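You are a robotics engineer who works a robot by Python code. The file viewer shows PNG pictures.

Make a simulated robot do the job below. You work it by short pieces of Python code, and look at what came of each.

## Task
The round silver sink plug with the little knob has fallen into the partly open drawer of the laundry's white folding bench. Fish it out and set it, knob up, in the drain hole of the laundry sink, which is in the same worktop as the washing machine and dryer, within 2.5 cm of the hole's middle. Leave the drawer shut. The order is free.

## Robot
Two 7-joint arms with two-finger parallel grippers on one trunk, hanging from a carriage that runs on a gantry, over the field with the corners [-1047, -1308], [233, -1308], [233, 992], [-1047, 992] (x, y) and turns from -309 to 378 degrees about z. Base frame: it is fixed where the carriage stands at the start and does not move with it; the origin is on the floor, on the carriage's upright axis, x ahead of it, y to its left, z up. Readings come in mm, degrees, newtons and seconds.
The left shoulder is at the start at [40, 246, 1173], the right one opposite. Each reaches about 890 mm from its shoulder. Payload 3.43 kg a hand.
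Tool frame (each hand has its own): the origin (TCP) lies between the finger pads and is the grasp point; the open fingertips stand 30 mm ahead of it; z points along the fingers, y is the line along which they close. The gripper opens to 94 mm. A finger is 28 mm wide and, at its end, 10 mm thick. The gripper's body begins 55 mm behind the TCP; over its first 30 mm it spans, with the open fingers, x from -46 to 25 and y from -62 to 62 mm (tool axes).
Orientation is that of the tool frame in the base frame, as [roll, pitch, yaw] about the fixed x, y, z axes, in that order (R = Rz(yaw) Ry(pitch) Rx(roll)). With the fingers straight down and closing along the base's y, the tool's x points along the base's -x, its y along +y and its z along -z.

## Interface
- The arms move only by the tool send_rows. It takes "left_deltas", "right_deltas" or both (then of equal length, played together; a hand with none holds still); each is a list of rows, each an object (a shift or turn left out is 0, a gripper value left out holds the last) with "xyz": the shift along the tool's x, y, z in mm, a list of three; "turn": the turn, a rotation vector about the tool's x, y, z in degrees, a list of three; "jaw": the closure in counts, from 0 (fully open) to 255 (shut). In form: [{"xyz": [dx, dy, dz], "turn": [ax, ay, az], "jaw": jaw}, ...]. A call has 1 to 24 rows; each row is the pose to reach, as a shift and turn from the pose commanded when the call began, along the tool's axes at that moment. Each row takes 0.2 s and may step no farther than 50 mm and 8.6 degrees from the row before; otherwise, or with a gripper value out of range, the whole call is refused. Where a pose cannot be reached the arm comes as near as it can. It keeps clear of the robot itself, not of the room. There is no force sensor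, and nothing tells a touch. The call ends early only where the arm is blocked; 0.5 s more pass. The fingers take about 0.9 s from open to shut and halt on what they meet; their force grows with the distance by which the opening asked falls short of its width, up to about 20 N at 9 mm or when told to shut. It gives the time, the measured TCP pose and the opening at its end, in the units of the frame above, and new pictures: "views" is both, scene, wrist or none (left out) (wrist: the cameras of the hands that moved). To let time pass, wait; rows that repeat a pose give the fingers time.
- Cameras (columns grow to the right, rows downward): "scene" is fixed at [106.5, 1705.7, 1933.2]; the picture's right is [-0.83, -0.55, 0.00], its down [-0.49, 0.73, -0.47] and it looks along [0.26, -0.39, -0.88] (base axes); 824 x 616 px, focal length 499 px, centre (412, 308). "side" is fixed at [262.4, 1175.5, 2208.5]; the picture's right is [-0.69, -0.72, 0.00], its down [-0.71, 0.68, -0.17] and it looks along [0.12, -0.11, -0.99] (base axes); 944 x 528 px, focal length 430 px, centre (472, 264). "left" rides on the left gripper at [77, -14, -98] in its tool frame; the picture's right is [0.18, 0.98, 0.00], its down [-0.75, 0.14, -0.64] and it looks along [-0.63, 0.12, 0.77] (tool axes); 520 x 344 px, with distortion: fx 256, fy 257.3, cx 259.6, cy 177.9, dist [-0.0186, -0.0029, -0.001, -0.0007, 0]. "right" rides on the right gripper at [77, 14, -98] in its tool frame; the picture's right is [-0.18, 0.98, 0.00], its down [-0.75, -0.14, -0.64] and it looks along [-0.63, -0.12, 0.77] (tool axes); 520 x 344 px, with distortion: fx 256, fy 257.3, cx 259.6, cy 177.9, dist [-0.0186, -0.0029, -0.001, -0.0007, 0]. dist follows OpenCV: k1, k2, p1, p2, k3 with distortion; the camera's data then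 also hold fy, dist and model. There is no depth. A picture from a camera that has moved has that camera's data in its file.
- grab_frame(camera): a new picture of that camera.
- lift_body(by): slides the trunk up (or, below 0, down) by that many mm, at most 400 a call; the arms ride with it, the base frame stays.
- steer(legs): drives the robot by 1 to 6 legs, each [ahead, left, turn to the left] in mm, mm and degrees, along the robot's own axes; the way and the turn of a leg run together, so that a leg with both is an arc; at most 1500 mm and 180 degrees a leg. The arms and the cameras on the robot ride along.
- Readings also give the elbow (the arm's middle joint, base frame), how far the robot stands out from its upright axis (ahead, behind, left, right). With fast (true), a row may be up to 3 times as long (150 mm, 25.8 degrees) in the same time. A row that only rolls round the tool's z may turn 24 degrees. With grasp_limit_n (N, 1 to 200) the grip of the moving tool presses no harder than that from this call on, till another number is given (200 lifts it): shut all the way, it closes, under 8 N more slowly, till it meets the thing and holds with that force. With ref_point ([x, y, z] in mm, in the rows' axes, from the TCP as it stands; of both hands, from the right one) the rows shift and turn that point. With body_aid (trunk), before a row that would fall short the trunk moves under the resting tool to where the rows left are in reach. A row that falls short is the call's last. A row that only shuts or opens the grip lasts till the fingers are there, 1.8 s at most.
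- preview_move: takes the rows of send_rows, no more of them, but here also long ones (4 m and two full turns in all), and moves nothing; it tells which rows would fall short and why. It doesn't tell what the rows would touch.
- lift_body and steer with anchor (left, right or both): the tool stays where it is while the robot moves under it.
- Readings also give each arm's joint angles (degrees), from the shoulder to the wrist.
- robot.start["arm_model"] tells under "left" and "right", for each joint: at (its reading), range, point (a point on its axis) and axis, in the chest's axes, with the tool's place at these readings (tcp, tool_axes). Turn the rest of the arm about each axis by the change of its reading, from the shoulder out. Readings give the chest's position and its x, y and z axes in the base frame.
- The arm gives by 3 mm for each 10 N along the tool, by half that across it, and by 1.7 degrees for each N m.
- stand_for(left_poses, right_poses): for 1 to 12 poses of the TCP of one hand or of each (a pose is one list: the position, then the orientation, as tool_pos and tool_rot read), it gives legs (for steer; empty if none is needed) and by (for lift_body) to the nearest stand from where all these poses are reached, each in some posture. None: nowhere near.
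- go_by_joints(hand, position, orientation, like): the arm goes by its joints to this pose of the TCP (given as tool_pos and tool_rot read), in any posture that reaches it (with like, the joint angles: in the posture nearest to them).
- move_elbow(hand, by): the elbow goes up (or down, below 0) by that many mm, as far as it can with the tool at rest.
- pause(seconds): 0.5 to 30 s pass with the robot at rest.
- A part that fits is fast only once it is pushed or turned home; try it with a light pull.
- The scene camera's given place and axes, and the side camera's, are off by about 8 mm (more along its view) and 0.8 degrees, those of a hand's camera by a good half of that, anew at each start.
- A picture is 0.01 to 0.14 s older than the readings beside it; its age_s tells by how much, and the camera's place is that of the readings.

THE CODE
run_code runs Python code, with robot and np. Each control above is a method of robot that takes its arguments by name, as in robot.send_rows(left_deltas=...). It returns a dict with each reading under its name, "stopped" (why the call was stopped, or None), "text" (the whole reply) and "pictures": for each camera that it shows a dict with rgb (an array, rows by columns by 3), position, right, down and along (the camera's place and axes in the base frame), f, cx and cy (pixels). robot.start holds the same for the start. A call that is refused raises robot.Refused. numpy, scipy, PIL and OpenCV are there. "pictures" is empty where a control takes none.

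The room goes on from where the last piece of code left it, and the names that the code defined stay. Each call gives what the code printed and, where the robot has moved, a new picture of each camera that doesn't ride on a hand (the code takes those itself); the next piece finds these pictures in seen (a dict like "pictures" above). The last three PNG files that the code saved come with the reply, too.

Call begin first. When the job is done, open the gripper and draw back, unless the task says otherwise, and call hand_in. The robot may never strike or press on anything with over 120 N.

Request:
begin()

```text
The code runs in /workdir/runs/start0.
clock: 0.0
left_tool_pos: [410.8, 213.4, 670.8]
left_tool_rot: [179.9, 0.0, -180.0]
left_opening: 94.1
left_joint angles: [-3.2, 1.5, -7.3, 102.7, 6.6, -99.5, 0.8]
left_elbow: [51.1, 250.0, 837.1]
right_tool_pos: [461.5, -204.2, 657.0]
right_tool_rot: [-180.0, 0.0, -179.9]
right_opening: 94.0
right_joint angles: [5.2, -0.2, -7.0, 91.1, 4.3, -96.3, 2.8]
right_elbow: [99.9, -242.5, 841.2]
trunk travel left (down, up): [-326.0, 455.0]
robot x, y, heading: [-4.8, 2.3, 0.2]
stands out: [508.0, 94.0, 307.0, 304.0]
chest position: [0.2, 0.3, 1174.0]
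chest axes: [[1.0, 0.0, 0.0], [0.0, 1.0, 0.0], [0.0, 0.0, 1.0]]
at 0 s; pictures: scene, side
```

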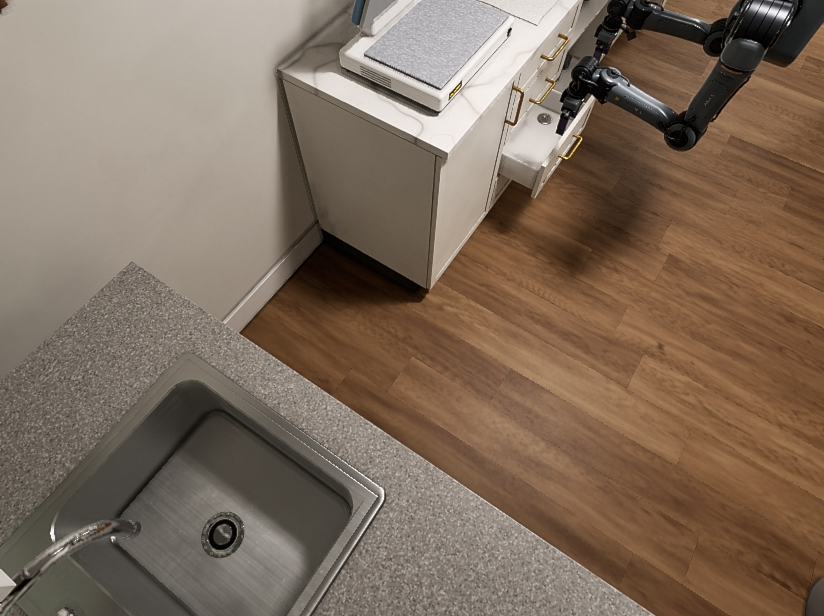

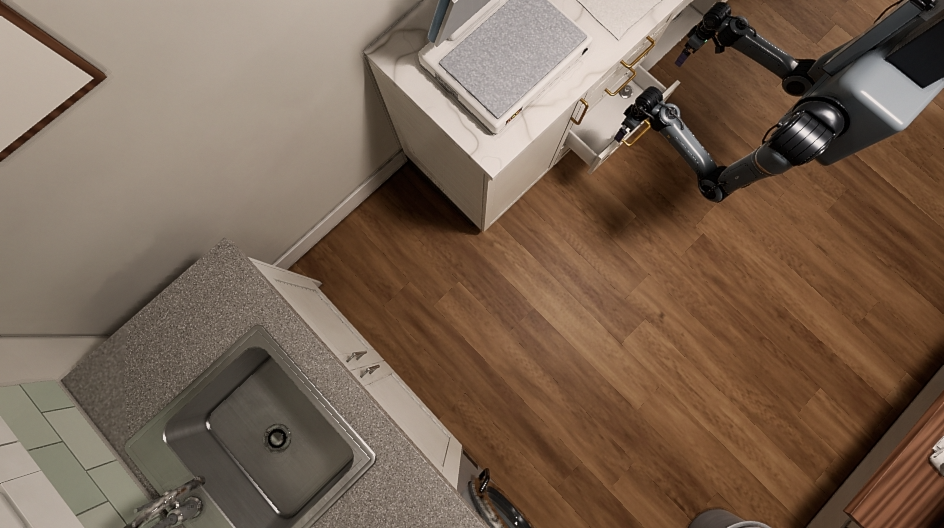

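```python
from PIL import Image
import cv2
print(robot.start.keys())
print(robot.start['arm_model'])
P={}
for c in ['scene','side','left','right']:
    r=robot.grab_frame(camera=c)
    P[c]=r['pictures'][c]
    print(c,{k:v for k,v in P[c].items() if k!='rgb'})
def save(name,img,s=1,box=None):
    im=Image.fromarray(img)
    if box: im=im.crop(box)
    im=im.resize((int(im.width*s),int(im.height*s)),Image.LANCZOS); im.save(name)
save('l.png',P['left']['rgb'],2)
save('r.png',P['right']['rgb'],2)
save('s.png',P['scene']['rgb'],4,(450,0,700,230))
```

```text
dict_keys(['stopped', 'text', 'clock', 'left_tool_pos', 'left_tool_rot', 'left_opening', 'left_joint angles', 'left_elbow', 'right_tool_pos', 'right_tool_rot', 'right_opening', 'right_joint angles', 'right_elbow', 'trunk travel left (down, up)', 'robot x, y, heading', 'stands out', 'chest position', 'chest axes', 'pictures', 'arm_model'])
{'left': {'at': [-3.16, 1.5, -7.29, 102.72, 6.62, -99.45, 0.84], 'range': [[-66.0, 170.0], [-23.0, 147.0], [-147.0, 147.0], [2.0, 144.0], [-84.0, 84.0], [-115.0, 115.0], [-172.0, 172.0]], 'point': [[40.0, 173.2, 0.0], [40.0, 246.2, 0.0], [34.4, 248.8, -101.4], [52.3, 251.1, -340.0], [334.3, 214.4, -324.6], [411.4, 213.2, -311.8], [411.4, 213.2, -366.8]], 'axis': [[0.0, -1.0, 0.0], [0.9985, 0.0, -0.0551], [0.0551, -0.0262, 0.9981], [-0.1281, -0.9916, -0.0189], [-0.1643, 0.0024, 0.9864], [-0.0146, -0.9999, 0.0], [0.0, 0.0, 1.0]], 'slides': [False, False, False, False, False, False, False], 'tcp': [411.4, 213.2, -501.8], 'tool_axes': [[-1.0, -0.0001, 0.0], [-0.0001, 1.0, 0.0], [0.0, 0.0, -1.0]]}, 'right': {'at': [5.18, -0.18, -7.05, 91.11, 4.27, -96.29, 2.78], 'range': [[-66.0, 170.0], [-23.0, 147.0], [-147.0, 147.0], [2.0, 144.0], [-84.0, 84.0], [-115.0, 115.0], [-172.0, 172.0]], 'point':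 [[40.0, -173.2, 0.0], [40.0, -246.2, 0.0], [49.2, -245.9, -101.2], [101.5, -241.3, -334.6], [384.1, -206.4, -334.7], [461.7, -202.6, -326.2], [461.7, -202.6, -381.2]], 'axis': [[0.0, -1.0, 0.0], [-0.9959, 0.0, -0.0903], [0.0903, 0.0032, -0.9959], [0.1225, -0.9924, 0.0079], [0.1094, 0.0056, -0.994], [0.0487, -0.9988, -0.0002], [0.0001, 0.0002, -1.0]], 'slides': [False, False, False, False, False, False, False], 'tcp': [461.7, -202.6, -516.2], 'tool_axes': [[-1.0, -0.0001, -0.0001], [-0.0001, 1.0, 0.0002], [0.0001, 0.0002, -1.0]]}}
scene {'position': array([ 106.5, 1705.7, 1933.2]), 'right': array([-0.8324, -0.5542,  0.    ]), 'down': array([-0.4893,  0.7349, -0.4696]), 'along': array([ 0.2602, -0.3909, -0.8829]), 'f': 498.6, 'cx': 412.0, 'cy': 308.0, 'age_s': 0.041}
side {'position': array([ 262.4, 1175.5, 2208.5]), 'right': array([-0.6894, -0.7244,  0.    ]), 'down': array([-0.7144,  0.6798, -0.1658]), 'along': array([ 0.1201, -0.1143, -0.9862]), 'f': 430.2, 'cx': 472.0, 'cy': 264.0, 'age_s': 0.044}
left {'position': array([334.4, 197.2, 768.7]), 'right': array([-1.835e-01,  9.830e-01,  2.000e-04]), 'down': array([0.7532, 0.1404, 0.6426]), 'along': array([ 0.6316,  0.1181, -0.7662]), 'f': 256.0, 'cx': 259.6, 'cy': 177.9, 'fy': 257.3, 'dist': array([-0.0186, -0.0029, -0.001 , -0.0007,  0.    ]), 'model': 'radial', 'age_s': 0.027}
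right {'position': array([ 384.8, -187.5,  755. ]), 'right': array([0.184 , 0.9829, 0.0016]), 'down': array([ 0.7534, -0.142 ,  0.6421]), 'along': array([ 0.6314, -0.117 , -0.7666]), 'f': 256.0, 'cx': 259.6, 'cy': 177.9, 'fy': 257.3, 'dist': array([-0.0186, -0.0029, -0.001 , -0.0007,  0.    ]), 'model': 'radial', 'age_s': 0.027}
at 0 s; pictures: l.png, r.png, s.png
```

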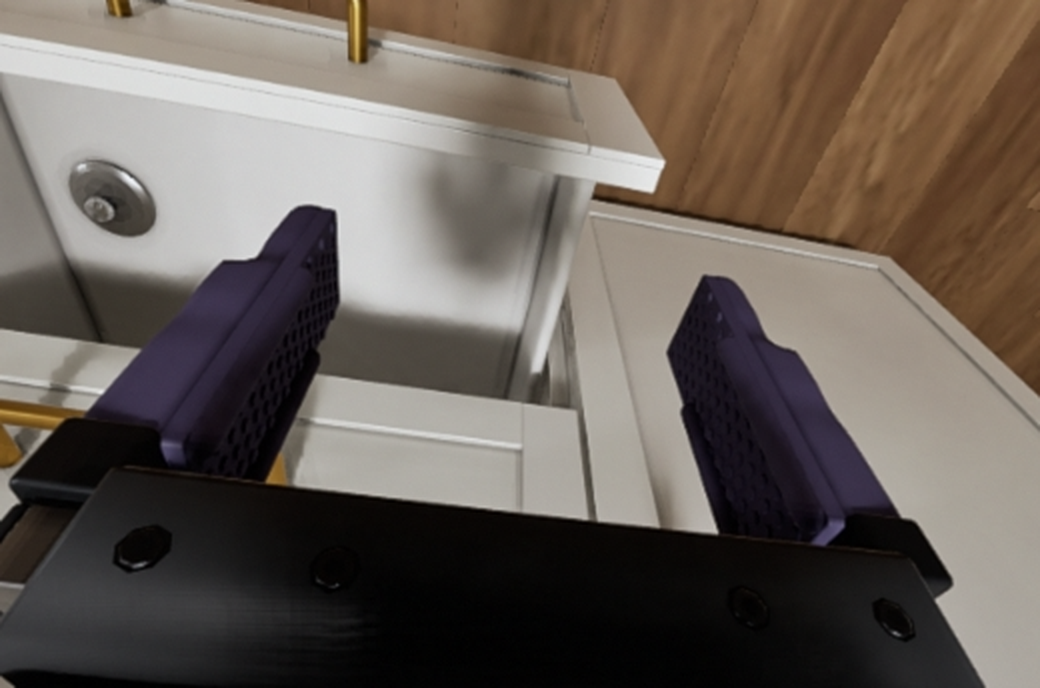

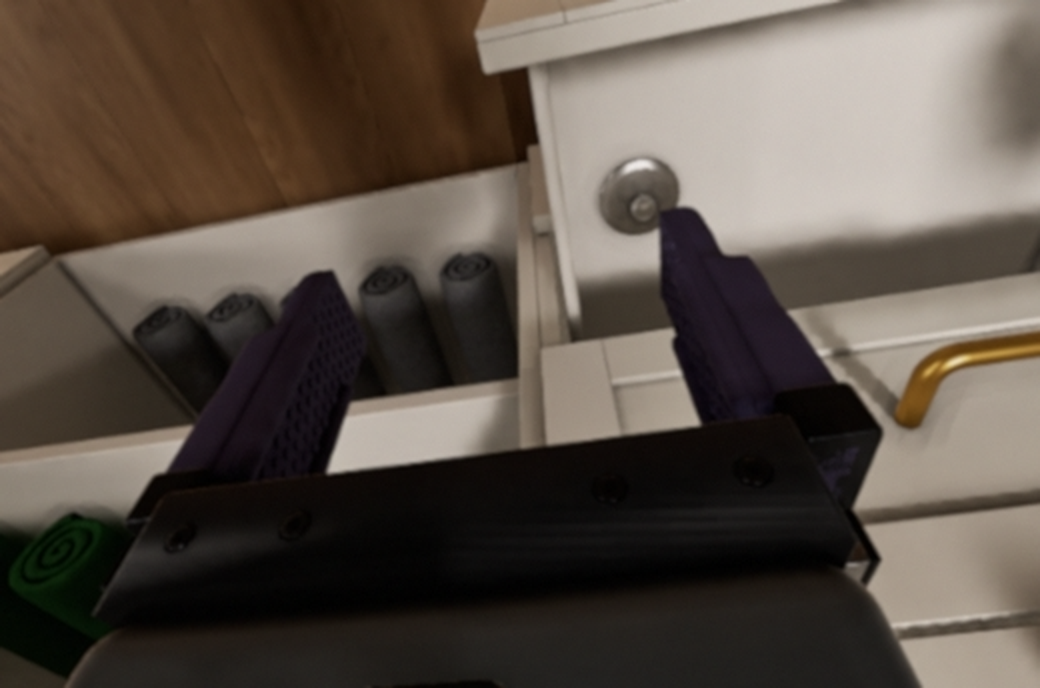

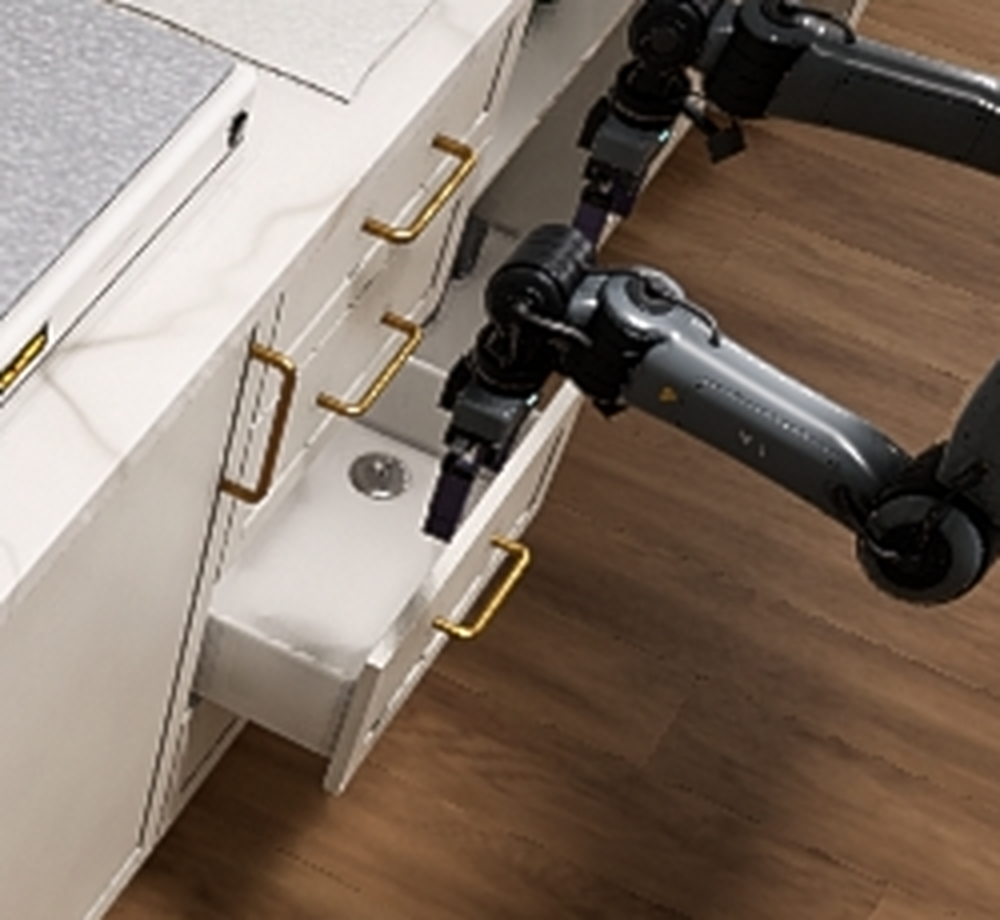

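```python
from scipy.spatial.transform import Rotation as Rot
def ray(p,u,v):
    if 'dist' in p:
        K=np.array([[p['f'],0,p['cx']],[0,p['fy'],p['cy']],[0,0,1]])
        x,y=cv2.undistortPoints(np.array([[[u,v]]],float),K,np.array(p['dist'],float))[0,0]
    else:
        x,y=(u-p['cx'])/p['f'],(v-p['cy'])/p['f']
    d=np.array(p['along'])+x*np.array(p['right'])+y*np.array(p['down'])
    return np.array(p['position'],float),d/np.linalg.norm(d)
def tri(*obs):
    A=np.zeros((3,3));b=np.zeros(3);rs=[ray(*o) for o in obs]
    for o,d in rs:
        M=np.eye(3)-np.outer(d,d);A+=M;b+=M@o
    X=np.linalg.solve(A,b)
    return X.round(1),[round(float(np.linalg.norm(np.cross(X-o,d))),1) for o,d in rs]
def onz(p,u,v,z,ax=2):
    o,d=ray(p,u,v);return (o+d*(z-o[ax])/d[ax]).round(1)
def proj(p,X):
    X=np.array(X,float)-p['position']
    c=np.array([X@p['right'],X@p['down'],X@p['along']])
    if 'dist' in p:
        K=np.array([[p['f'],0,p['cx']],[0,p['fy'],p['cy']],[0,0,1]])
        return cv2.projectPoints(c[None],np.zeros(3),np.zeros(3),K,np.array(p['dist'],float))[0][0,0]
    return np.array([p['cx']+p['f']*c[0]/c[2],p['cy']+p['f']*c[1]/c[2]])
L,R_,S,D=P['left'],P['right'],P['scene'],P['side']
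print('knob',tri((L,49,104.5),(R_,321.5,104)))
print('disc',tri((L,56,99),(R_,319.5,97.5)))
print('disc',tri((L,56,99),(R_,319.5,97.5),(S,450+380/4,475/4)))
save('d.png',D['rgb'],5,(540,0,740,190))
save('s.png',S['rgb'],4,(120,430,340,616))
save('d2.png',D['rgb'],4,(120,310,400,528))
```

```text
knob (array([ 575.9, -120.2,  361.5]), [1.0, 1.0])
disc (array([ 573.9, -119.7,  341.9]), [1.6, 1.6])
disc (array([ 586.2, -122.4,  344.4]), [10.4, 14.1, 24.4])
at 0 s; pictures: d.png, s.png, d2.png
```

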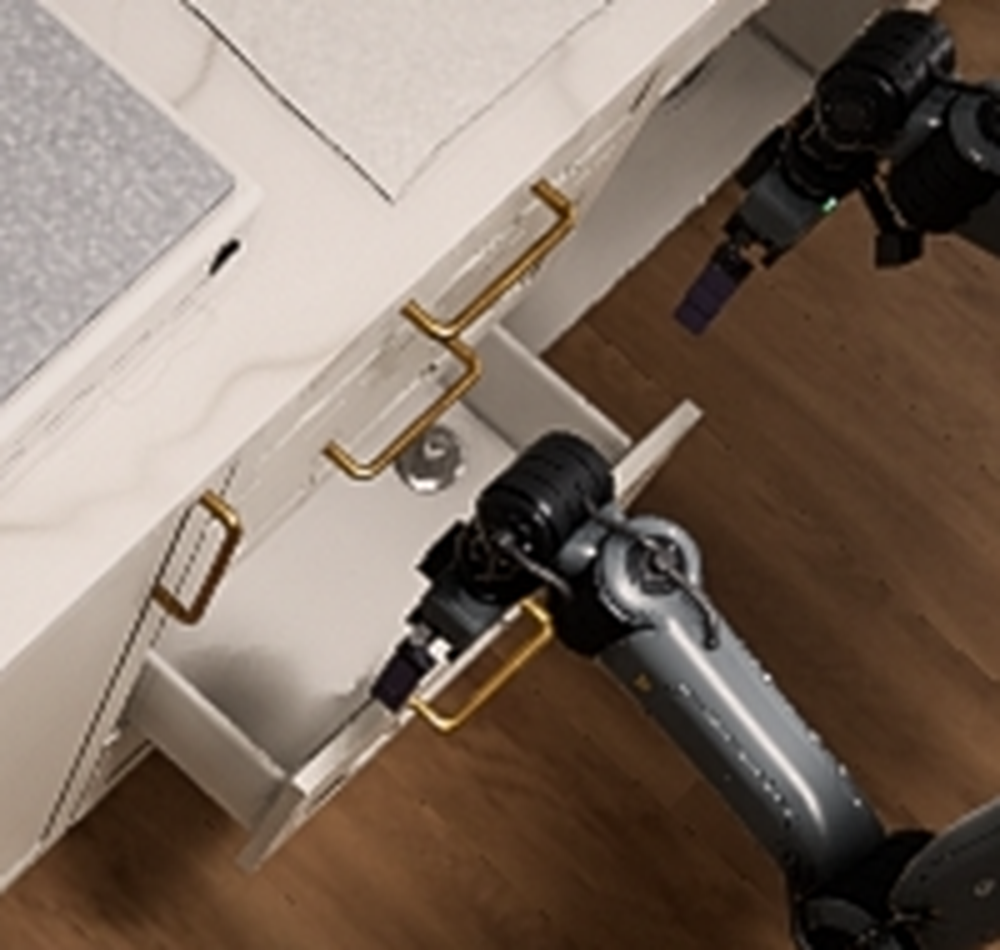

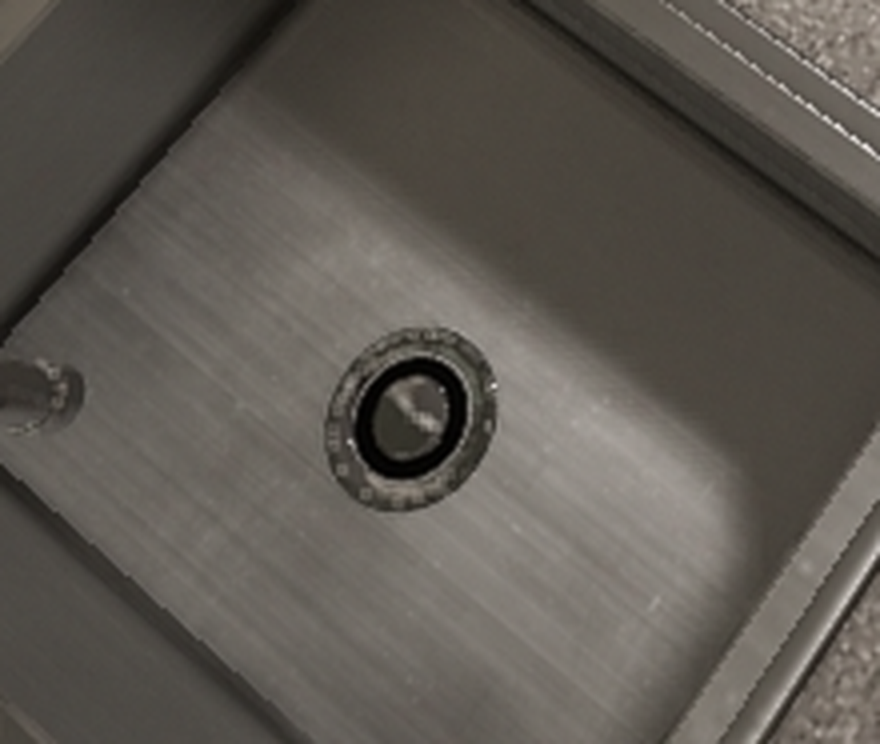

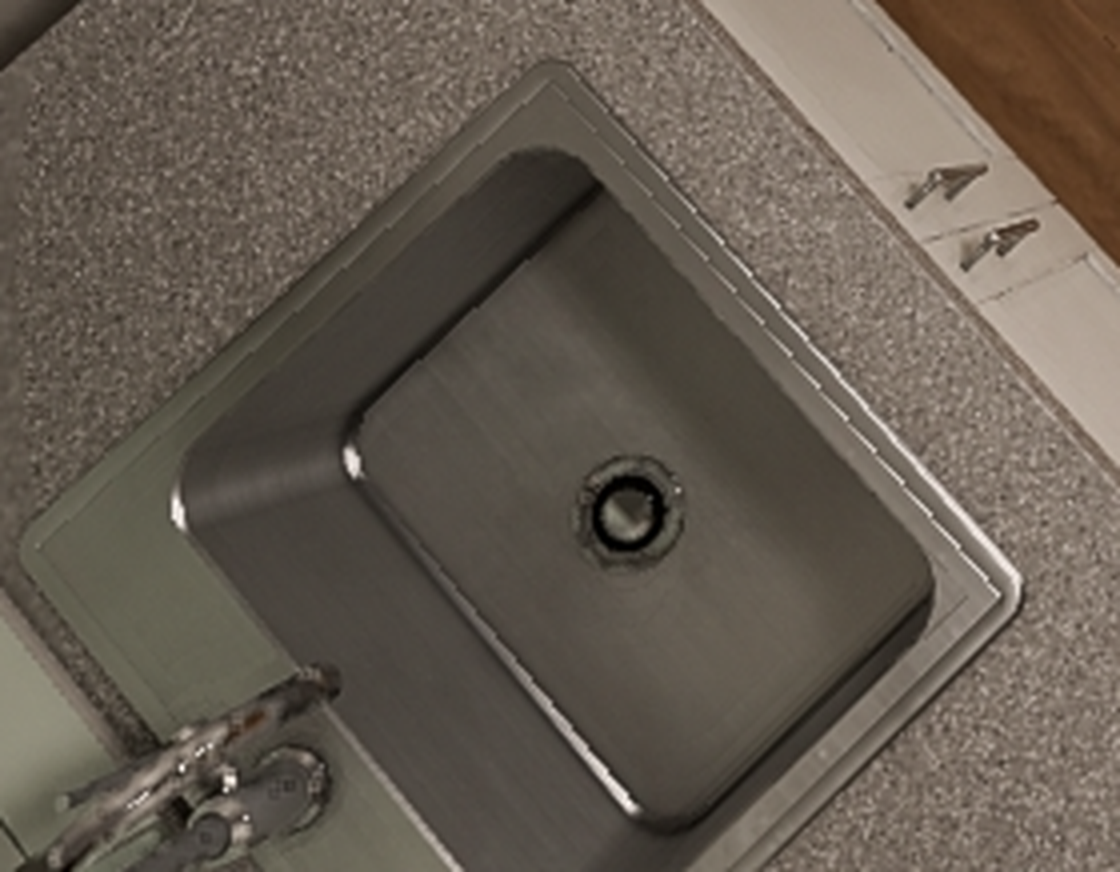

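```python
print('front left top outer',tri((L,332.5,81),(S,450+384/4,668/4)), tri((L,332.5,81),(D,540+305/5,792/5)))
print('front left top inner',tri((L,327.5,96),(S,450+368/4,662/4)), tri((L,327.5,96),(D,540+290/5,780/5)))
print('front right top outer',tri((R_,238,19),(D,540+705/5,412/5)))
print('front right top inner',tri((R_,242,37),(D,540+692/5,400/5)))
print('drawer handle base L',tri((L,179,30),(S,450+437/4,626/4)),tri((L,179,30),(D,540+415/5,705/5)))
print('drawer handle base R',tri((L,60,6),(S,450+497/4,541/4)),tri((L,60,6),(D,540+527/5,603/5)))
print('mid handle base R',tri((R_,454,209),(S,450+387/4,319/4)),tri((R_,454,209),(D,540+445/5,340/5)))
print('mid handle base L',tri((S,450+320/4,402/4),(D,540+328/5,448/5)))
print('top handle base R',tri((S,450+437/4,141/4),(D,540+536/5,186/5)))
print('top handle base L',tri((S,450+367/4,226/4),(D,540+407/5,307/5)))
print('worktop corner',tri((S,447,154),(D,493,177)))
print('drain',tri((S,120+411/4,430+419/4),(D,120+629/4,310+514/4)))
print('sink corner',tri((S,385,492),(D,120+1022/4,310+590/4)))
print('sink corner2',tri((S,188,352),(D,120+552/4,310+60/4)))
print('worktop corner',tri((S,132,262),(D,225,238)))
print('spout',tri((S,132,528),(D,120+325/4,310+682/4)))
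```

```text
front left top outer (array([425.1, 287.8, 506.5]), [13.6, 13.6]) (array([415.4, 283.9, 513.2]), [6.3, 6.3])
front left top inner (array([441.8, 288.6, 504.7]), [13.6, 13.6]) (array([431.6, 284.8, 511.4]), [6.3, 6.3])
front right top outer (array([ 418.2, -210.1,  522.3]), [3.8, 3.8])
front right top inner (array([ 432.4, -210.3,  521.6]), [4.9, 4.9])
drawer handle base L (array([427.8, 110.4, 412.2]), [13.4, 13.4]) (array([413.5, 114.8, 435.5]), [4.9, 4.9])
drawer handle base R (array([425. , -23.2, 422.5]), [14.3, 14.3]) (array([414.3, -32.4, 418.7]), [7.7, 7.7])
mid handle base R (array([611.8, -36.3, 593.5]), [15.2, 15.2]) (array([600.4, -39.9, 592.3]), [7.5, 7.5])
mid handle base L (array([611.6, 108.5, 609.4]), [9.2, 9.2])
top handle base R (array([607.1, -20.5, 805.3]), [8.0, 8.0])
top handle base L (array([607.4, 114.5, 800.3]), [8.8, 8.8])
worktop corner (array([589. , 785.5, 902.6]), [10.6, 10.6])
drain (array([ 473.4, 1863.3,  749.5]), [16.0, 16.0])
sink corner (array([ 216.4, 1614.3,  907.2]), [12.0, 12.0])
sink corner2 (array([ 731. , 1616.2,  934.8]), [13.5, 13.5])
worktop corner (array([1004.3, 1524.5,  938.9]), [15.2, 15.2])
spout (array([ 470.5, 1877.4, 1128.5]), [14.5, 14.5])
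at 0 s; pictures: none, as the robot has not moved
```

```python
def Rm(rpy): return Rot.from_euler('xyz',rpy,degrees=True).as_matrix()
def rpy(R): return Rot.from_matrix(R).as_euler('xyz',degrees=True).round(2).tolist()
def Rz(a): return Rot.from_euler('z',a,degrees=True).as_matrix()
def Ry(a): return Rot.from_euler('y',a,degrees=True).as_matrix()
def Rx(a): return Rot.from_euler('x',a,degrees=True).as_matrix()
R0=np.diag([-1.,1,-1])
def down(yaw=0,tilt=0,roll=0): return Rz(yaw)@Ry(-tilt)@Rx(roll)@R0   # tilt>0: fingers point toward heading yaw
print(down(0,20)[:,2])
for hand in ['left','right']:
  for tilt in [0,15]:
    for yaw in [45,75,90,120]:
        R=down(yaw,tilt)
        poses=[[473,1863,785]+rpy(R),[440,1760,980]+rpy(R)]
        try:
            r=robot.stand_for(**{hand+'_poses':poses})
            print(hand,tilt,yaw,r['text'][:250].replace('\n',' '))
        except robot.Refused as e: print(hand,tilt,yaw,'ref',e)
```

```text
[ 0.34202014  0.         -0.93969262]
left 0 45 legs: [[230.3, 991.6, 0.0]] by: -100.0
left 0 75 legs: [[230.3, 991.6, 0.0]] by: -100.0
left 0 90 legs: [[230.3, 991.6, 0.0]] by: -100.0
left 0 120 legs: [[230.3, 991.6, 0.0]] by: -100.0
left 15 45 legs: [[230.3, 991.6, 0.0]] by: -200.0
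left 15 75 legs: [[230.3, 991.6, 0.0]] by: -200.0
left 15 90 legs: [[230.3, 991.6, 0.0]] by: -200.0
left 15 120 legs: [[230.3, 991.6, 0.0]] by: -200.0
right 0 45 legs: None by: None
right 0 75 legs: None by: None
right 0 90 legs: None by: None
right 0 120 legs: None by: None
right 15 45 legs: None by: None
right 15 75 legs: None by: None
right 15 90 legs: None by: None
right 15 120 legs: None by: None
at 0 s; pictures: scene, side
```

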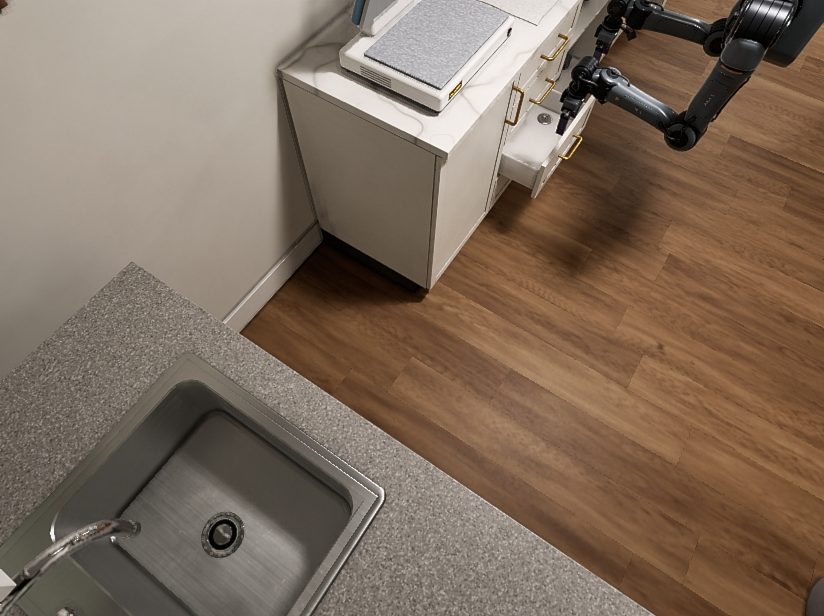

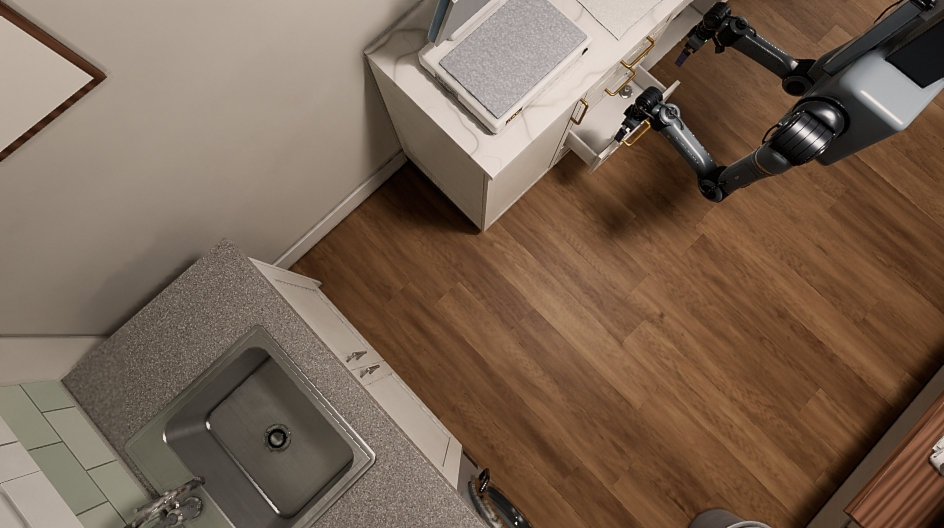

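```python
ST=dict(robot.start)
def upd(r):
    for k,v in r.items():
        if k not in('pictures','text'): ST[k]=v
    if r.get('stopped'): print('STOPPED:',r['stopped'])
    return r
def pose(h): return np.array(ST[h+'_tool_pos'],float),Rm(ST[h+'_tool_rot'])
def show(h='left'):
    print(h,ST[h+'_tool_pos'],ST[h+'_tool_rot'],'open',ST[h+'_opening'],'q',ST[h+'_joint angles'],'elb',ST[h+'_elbow'],'base',ST['robot x, y, heading'],'chest',ST['chest position'])
def mkrows(h,pos,R=None,step=30,astep=6,jaw=None,ease=True):
    p0,R0_=pose(h)
    if R is None: R=R0_
    d=R0_.T@(np.array(pos,float)-p0); rv=Rot.from_matrix(R0_.T@R).as_rotvec(degrees=True)
    n=int(max(1,np.ceil(np.linalg.norm(d)/step),np.ceil(np.linalg.norm(rv)/astep)))
    rows=[]
    for i in range(1,n+1):
        row={'xyz':(d*i/n).tolist(),'turn':(rv*i/n).tolist()}
        if jaw is not None: row['jaw']=jaw
        rows.append(row)
    return rows
def move(h,pos,R=None,step=30,astep=6,jaw=None,**kw):
    if R is None: R=pose(h)[1]
    while True:
        rows=mkrows(h,pos,R,step,astep,jaw)
        r=upd(robot.send_rows(**{h+'_deltas':rows[:24]},**kw))
        if r.get('stopped') or len(rows)<=24: break
    p,Rr=pose(h)
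    print(h,'at',p,'err',(p-np.array(pos)).round(1),'ang',round(np.degrees(Rot.from_matrix(Rr.T@R).magnitude()),1),'open',ST[h+'_opening'])
    return r
def preview(h,pos,R=None):
    r=robot.preview_move(**{h+'_deltas':mkrows(h,pos,R,48,8)[:24]}); print(r['text'][:600]); return r
def grip(h,jaw,**kw):
    r=upd(robot.send_rows(**{h+'_deltas':[{'jaw':jaw}]},**kw)); print('opening',ST[h+'_opening']); return r
def snap(c): return robot.grab_frame(camera=c)['pictures'][c]
AM=robot.start['arm_model']
def fk(h,q):
    m=AM[h];T=np.eye(4);pts=[]
    for i in range(7):
        p=np.array(m['point'][i]);a=np.array(m['axis'][i]);a=a/np.linalg.norm(a)
        pts.append((T@np.r_[p,1])[:3])
        R=Rot.from_rotvec(a*np.radians(q[i]-m['at'][i])).as_matrix()
        Ti=np.eye(4);Ti[:3,:3]=R;Ti[:3,3]=p-R@p;T=T@Ti
    return (T@np.r_[m['tcp'],1])[:3],T[:3,:3]@np.array(m['tool_axes']).T,np.array(pts)
r=upd(robot.steer(legs=[[-220,-200,0]]))
show('left');show('right')
```

```text
left [189.2, 7.4, 671.5] [179.9, 0.0, 179.9] open 94.1 q [-3.2, 1.5, -7.3, 102.7, 6.6, -99.5, 0.8] elb [-167.0, 45.5, 833.3] base [-221.4, -202.6, -0.0] chest [-222.5, -205.4, 1174.1]
right [238.9, -408.2, 657.9] [179.9, 0.0, 179.8] open 94.0 q [5.2, -0.2, -7.0, 91.1, 4.3, -96.3, 2.8] elb [-120.9, -443.6, 837.3] base [-221.4, -202.6, -0.0] chest [-222.5, -205.4, 1174.1]
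at 2 s; pictures: scene, side
```

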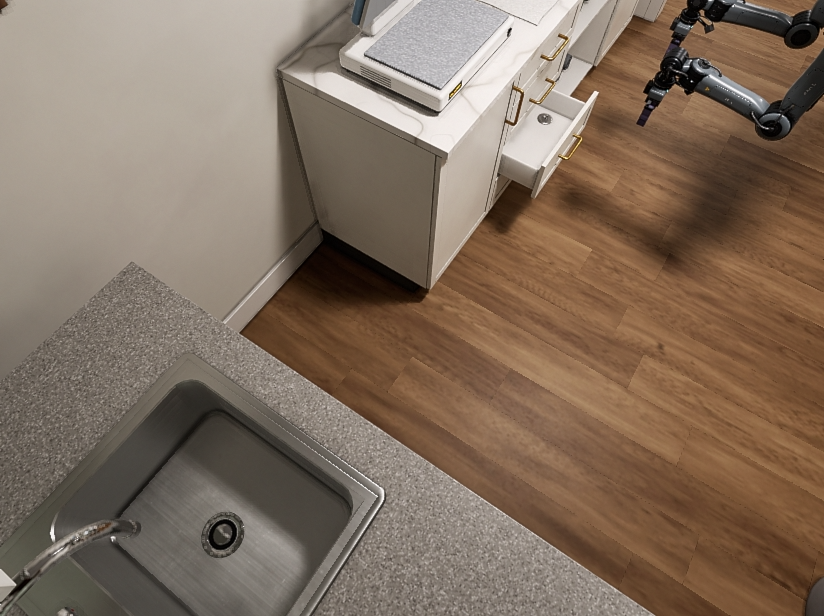

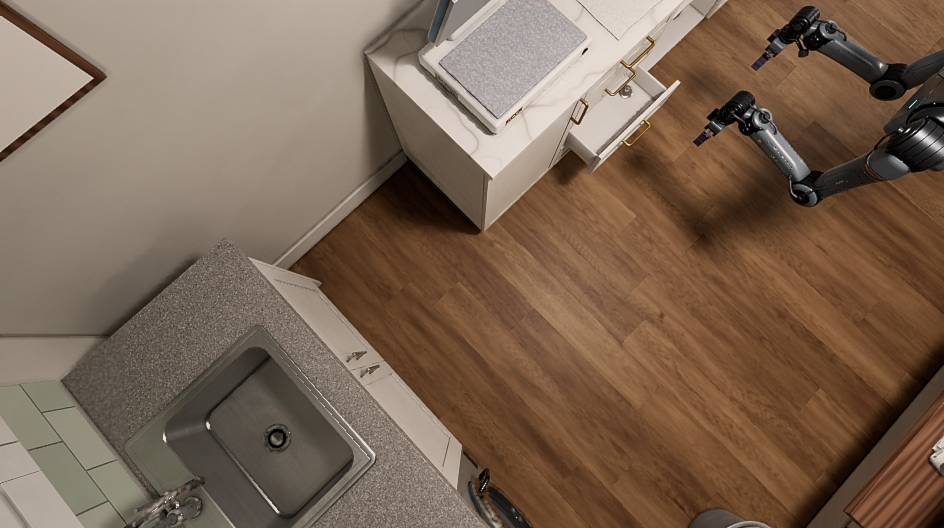

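```python
A1=snap('left')
move('left',[260,-110,680],down(0,0))
A2=snap('left')
move('left',[260,130,680],down(0,0))
A3=snap('left')
save('a1.png',A1['rgb'],2);save('a2.png',A2['rgb'],2);save('a3.png',A3['rgb'],2)
```

```text
left at [ 262.  -109.4  680.6] err [2.  0.6 0.6] ang 0.2 open 94.1
left at [261.8 131.1 680.7] err [1.8 1.1 0.7] ang 0.4 open 94.1
at 6 s; pictures: scene, side, a1.png, a2.png, a3.png
```

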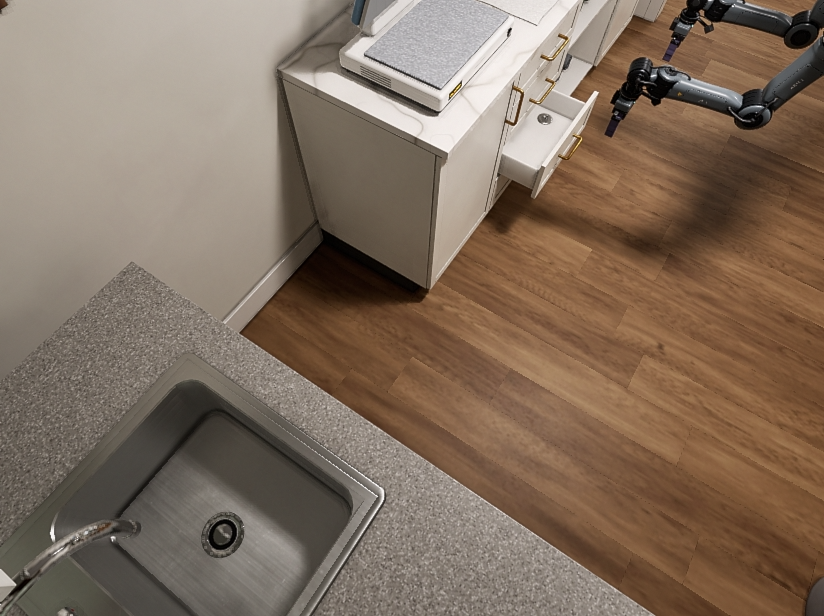

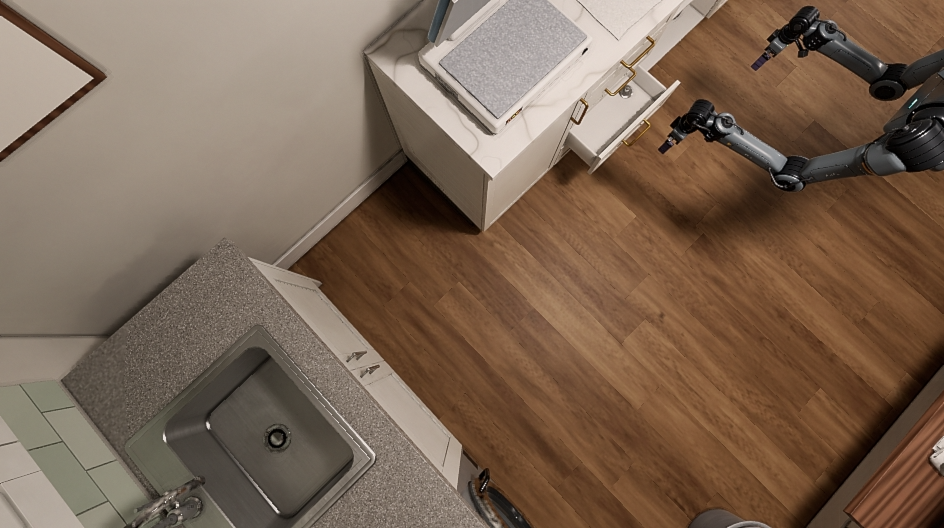

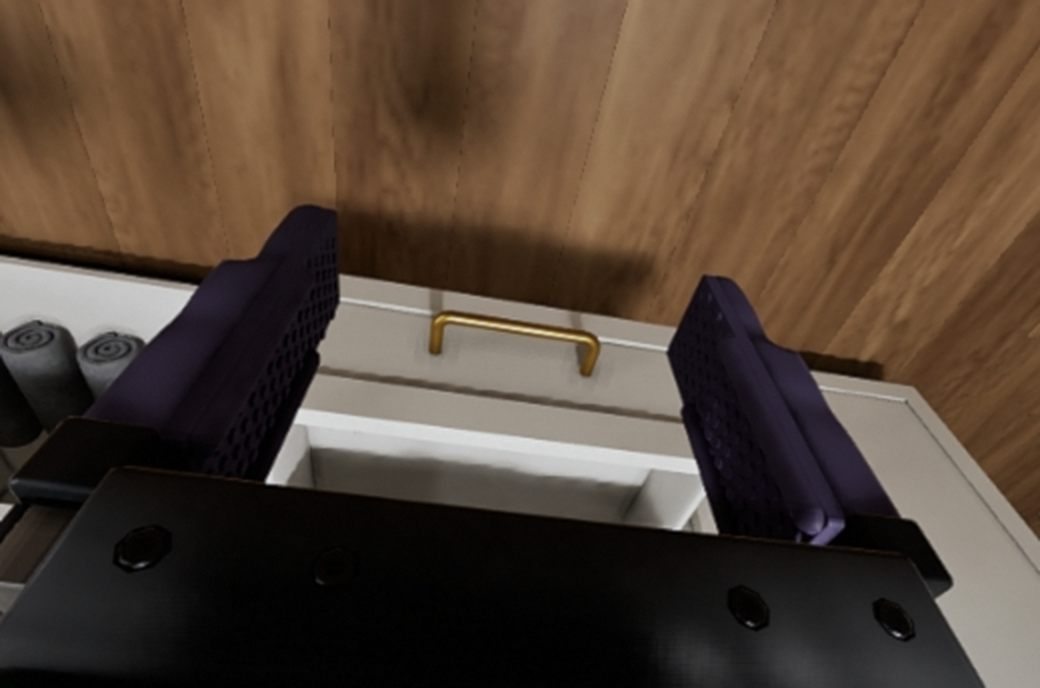

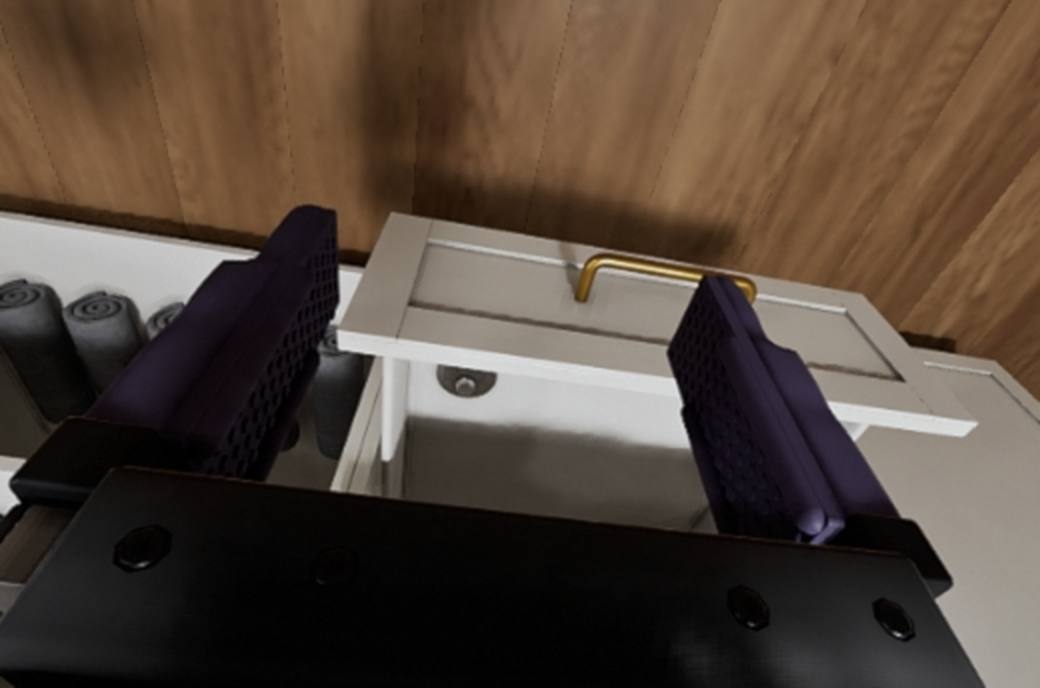

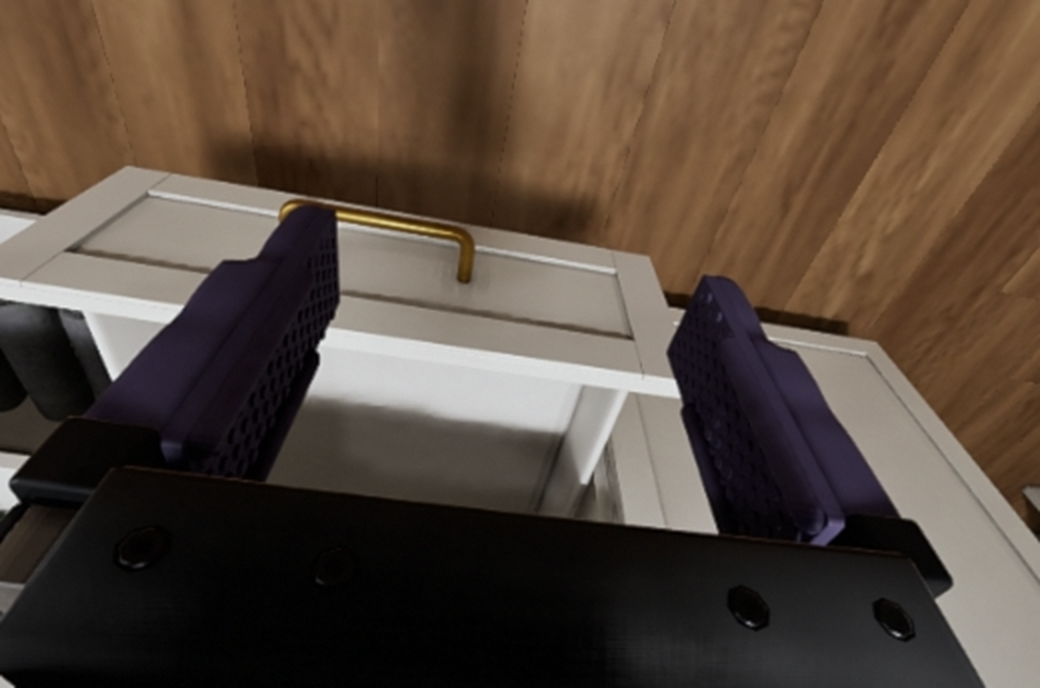

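```python
def t2(*obs): return tri(*[(p,u/2-0.25,v/2-0.25) for p,u,v in obs])
print('foot L',t2((L,358,59),(A1,586,372),(A3,464,279)))
print('foot R',t2((L,121,12),(A1,435,350),(A2,581,299)))
print('bend L',t2((A1,593,341),(A3,466,237),(A2,748,286)))
print('bend R',t2((A1,441,320),(A2,594,262),(A3,289,208)))
print('top L outer',t2((L,665,162),(A2,977,423)))
print('top L inner',t2((L,655,192),(A2,963,436)))
print('top R outer',t2((R_,476,38),(A2,338,330)))
print('top R inner',t2((R_,484,74),(A2,338,349)))
print('bottom R',t2((A2,392,212),(A3,128,166)))
print('bottom L',t2((A2,862,294),(A3,649,256),(L,614,78)))
print('knob',t2((A2,465,386),(L,98,209),(R_,643,208)))
for y in (-20,40,100):
  for x,z in((380,420),(385,425)): print(x,y,z,[ (proj(p,[x,y,z])*2).round() for p in (A1,A2,A3)])
# side wall of drawer: top inner edge
for z in (470,490): print(z,onz(R_,272,35,z),onz(R_,290,160,z))
print('floor/wall corner',onz(L,5,55,338),onz(L,48,165,338))
```

```text
foot L (array([412.9, 111.4, 411.7]), [0.6, 0.1, 0.7])
foot R (array([412.7, -28.2, 411.6]), [0.4, 0.9, 0.8])
bend L (array([375.9, 108.5, 410.8]), [1.2, 1.1, 0.2])
bend R (array([376.6, -26.2, 411.6]), [1.3, 0.3, 1.6])
top L outer (array([409.5, 286.5, 508.2]), [0.8, 0.8])
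top L inner (array([425.4, 287.1, 507.9]), [0.8, 0.8])
top R outer (array([ 418.4, -211.3,  491.6]), [1.7, 1.7])
top R inner (array([ 432.3, -210.8,  495.7]), [1.7, 1.7])
bottom R (array([ 410.2, -205.3,  315.4]), [0.2, 0.2])
bottom L (array([408. , 287.7, 324.2]), [0.6, 1.3, 1.9])
knob (array([ 573.8, -116.9,  365.8]), [4.8, 0.4, 4.6])
380 -20 420 [array([447., 328.]), array([601., 271.]), array([293., 220.])]
385 -20 425 [array([446., 336.]), array([600., 280.]), array([291., 229.])]
380 40 420 [array([516., 338.]), array([672., 283.]), array([374., 233.])]
385 40 425 [array([515., 346.]), array([671., 291.]), array([372., 242.])]
380 100 420 [array([584., 348.]), array([740., 294.]), array([452., 246.])]
385 100 425 [array([583., 356.]), array([739., 303.]), array([451., 255.])]
470 [ 440.6 -184.9  470. ] [ 595.9 -184.1  470. ]
490 [ 436.7 -185.1  490. ] [ 581.1 -184.3  490. ]
floor/wall corner [ 513.9 -182.8  338. ] [ 737.6 -186.7  338. ]
at 6 s; pictures: none, as the robot has not moved
```

```python
move('left',[230,41,700],down(0,0))
upd(robot.lift_body(by=-250)); show('left')
Rh=down(0,68)@Rz(-90)
print(Rh.round(2))
ap=Rh[:,2]
H=np.array([374,41,411.])
preview('left',H-110*ap,Rh)
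preview('left',H-110*ap,down(0,68)@Rz(90))
```

```text
left at [227.2  41.3 697.6] err [-2.8  0.3 -2.4] ang 0.5 open 94.1
left [228.1, 41.2, 448.6] [-179.9, 0.2, -179.6] open 94.1 q [4.0, -4.9, 8.6, 99.0, -23.9, -103.2, 15.5] elb [-126.5, 15.0, 589.6] base [-221.5, -202.8, -0.0] chest [-221.0, -202.8, 925.5]
[[-0.   -0.37  0.93]
 [-1.    0.    0.  ]
 [-0.   -0.93 -0.37]]
left hand would fall short: row 3, 4, 5, 6, 7, 8, 9, 10, 11, 12, 13, 14 (row 3: the arm would meet the robot's body; short by 2.0 mm and 4.0 degrees; another posture of the arm reaches the last pose; with body_aid the robot looks for a place from which the rows are in reach)
every row is in reach
at 11 s; pictures: scene, side
```

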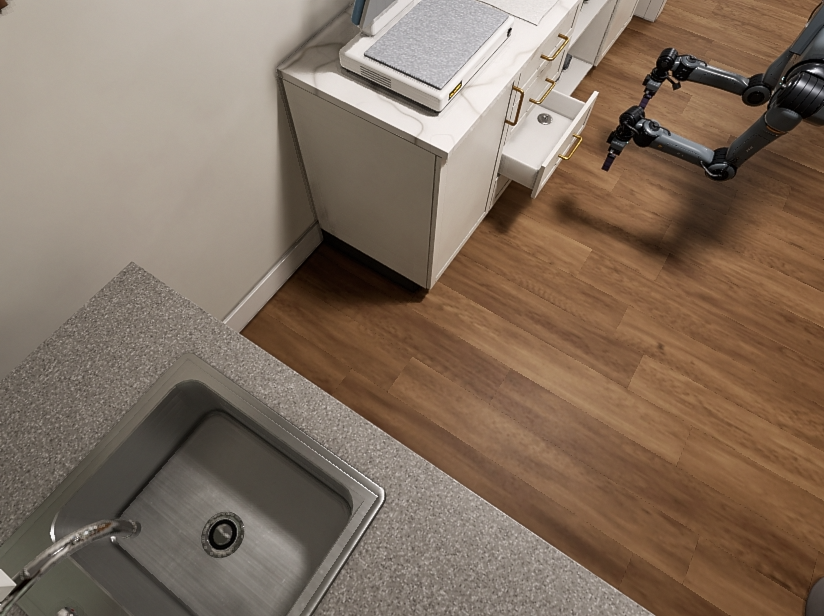

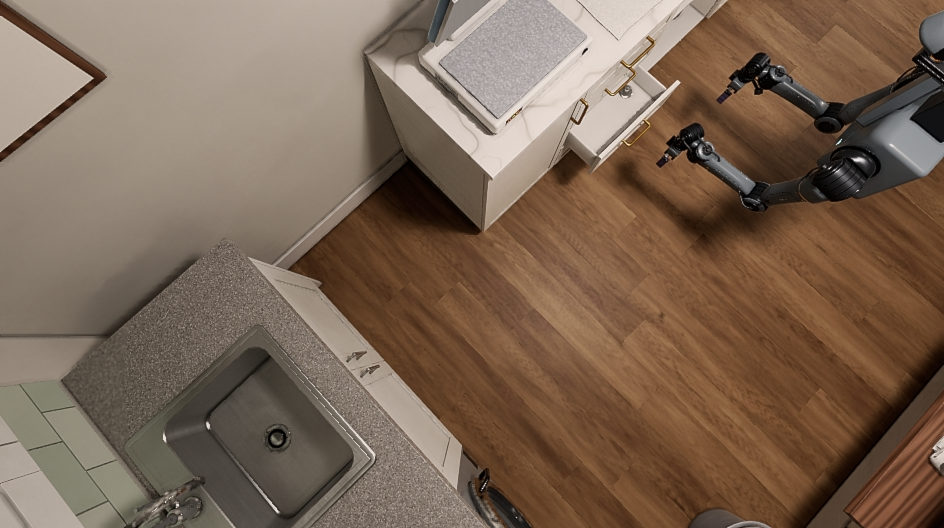

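```python
Rh=down(0,68)@Rz(90); ap=Rh[:,2]
move('left',H-110*ap,Rh,jaw=130)
move('left',H-70*ap,Rh)
show()
B1=snap('left')
def mark(p,pts,name,s=2,box=None):
    im=cv2.resize(p['rgb'],None,fx=s,fy=s,interpolation=cv2.INTER_CUBIC)
    for X in pts:
        u,v=(proj(p,X)+0.5)*s
        if abs(u)<5000 and abs(v)<5000: cv2.drawMarker(im,(int(u),int(v)),(255,0,0),cv2.MARKER_CROSS,12,1)
    if box: im=im[box[1]*s:box[3]*s,box[0]*s:box[2]*s]
    Image.fromarray(im).save(name)
mark(B1,[[374,y,411] for y in(-20,10,41,70,100)]+[[413,111,411.7],[413,-28,411.7]],'b1.png')
```

```text
left at [270.2  42.7 450.9] err [-1.8  1.7 -1.3] ang 0.1 open 45.7
left at [312.4  39.9 435.2] err [ 3.3 -1.1 -2. ] ang 0.5 open 45.7
left [312.4, 39.9, 435.2] [112.1, 0.2, 89.5] open 45.7 q [50.4, 42.7, -118.6, 89.5, 53.2, -43.9, -17.5] elb [16.5, 250.2, 741.0] base [-221.5, -202.8, 0.1] chest [-220.5, -202.5, 922.3]
at 17 s; pictures: scene, side, b1.png
```

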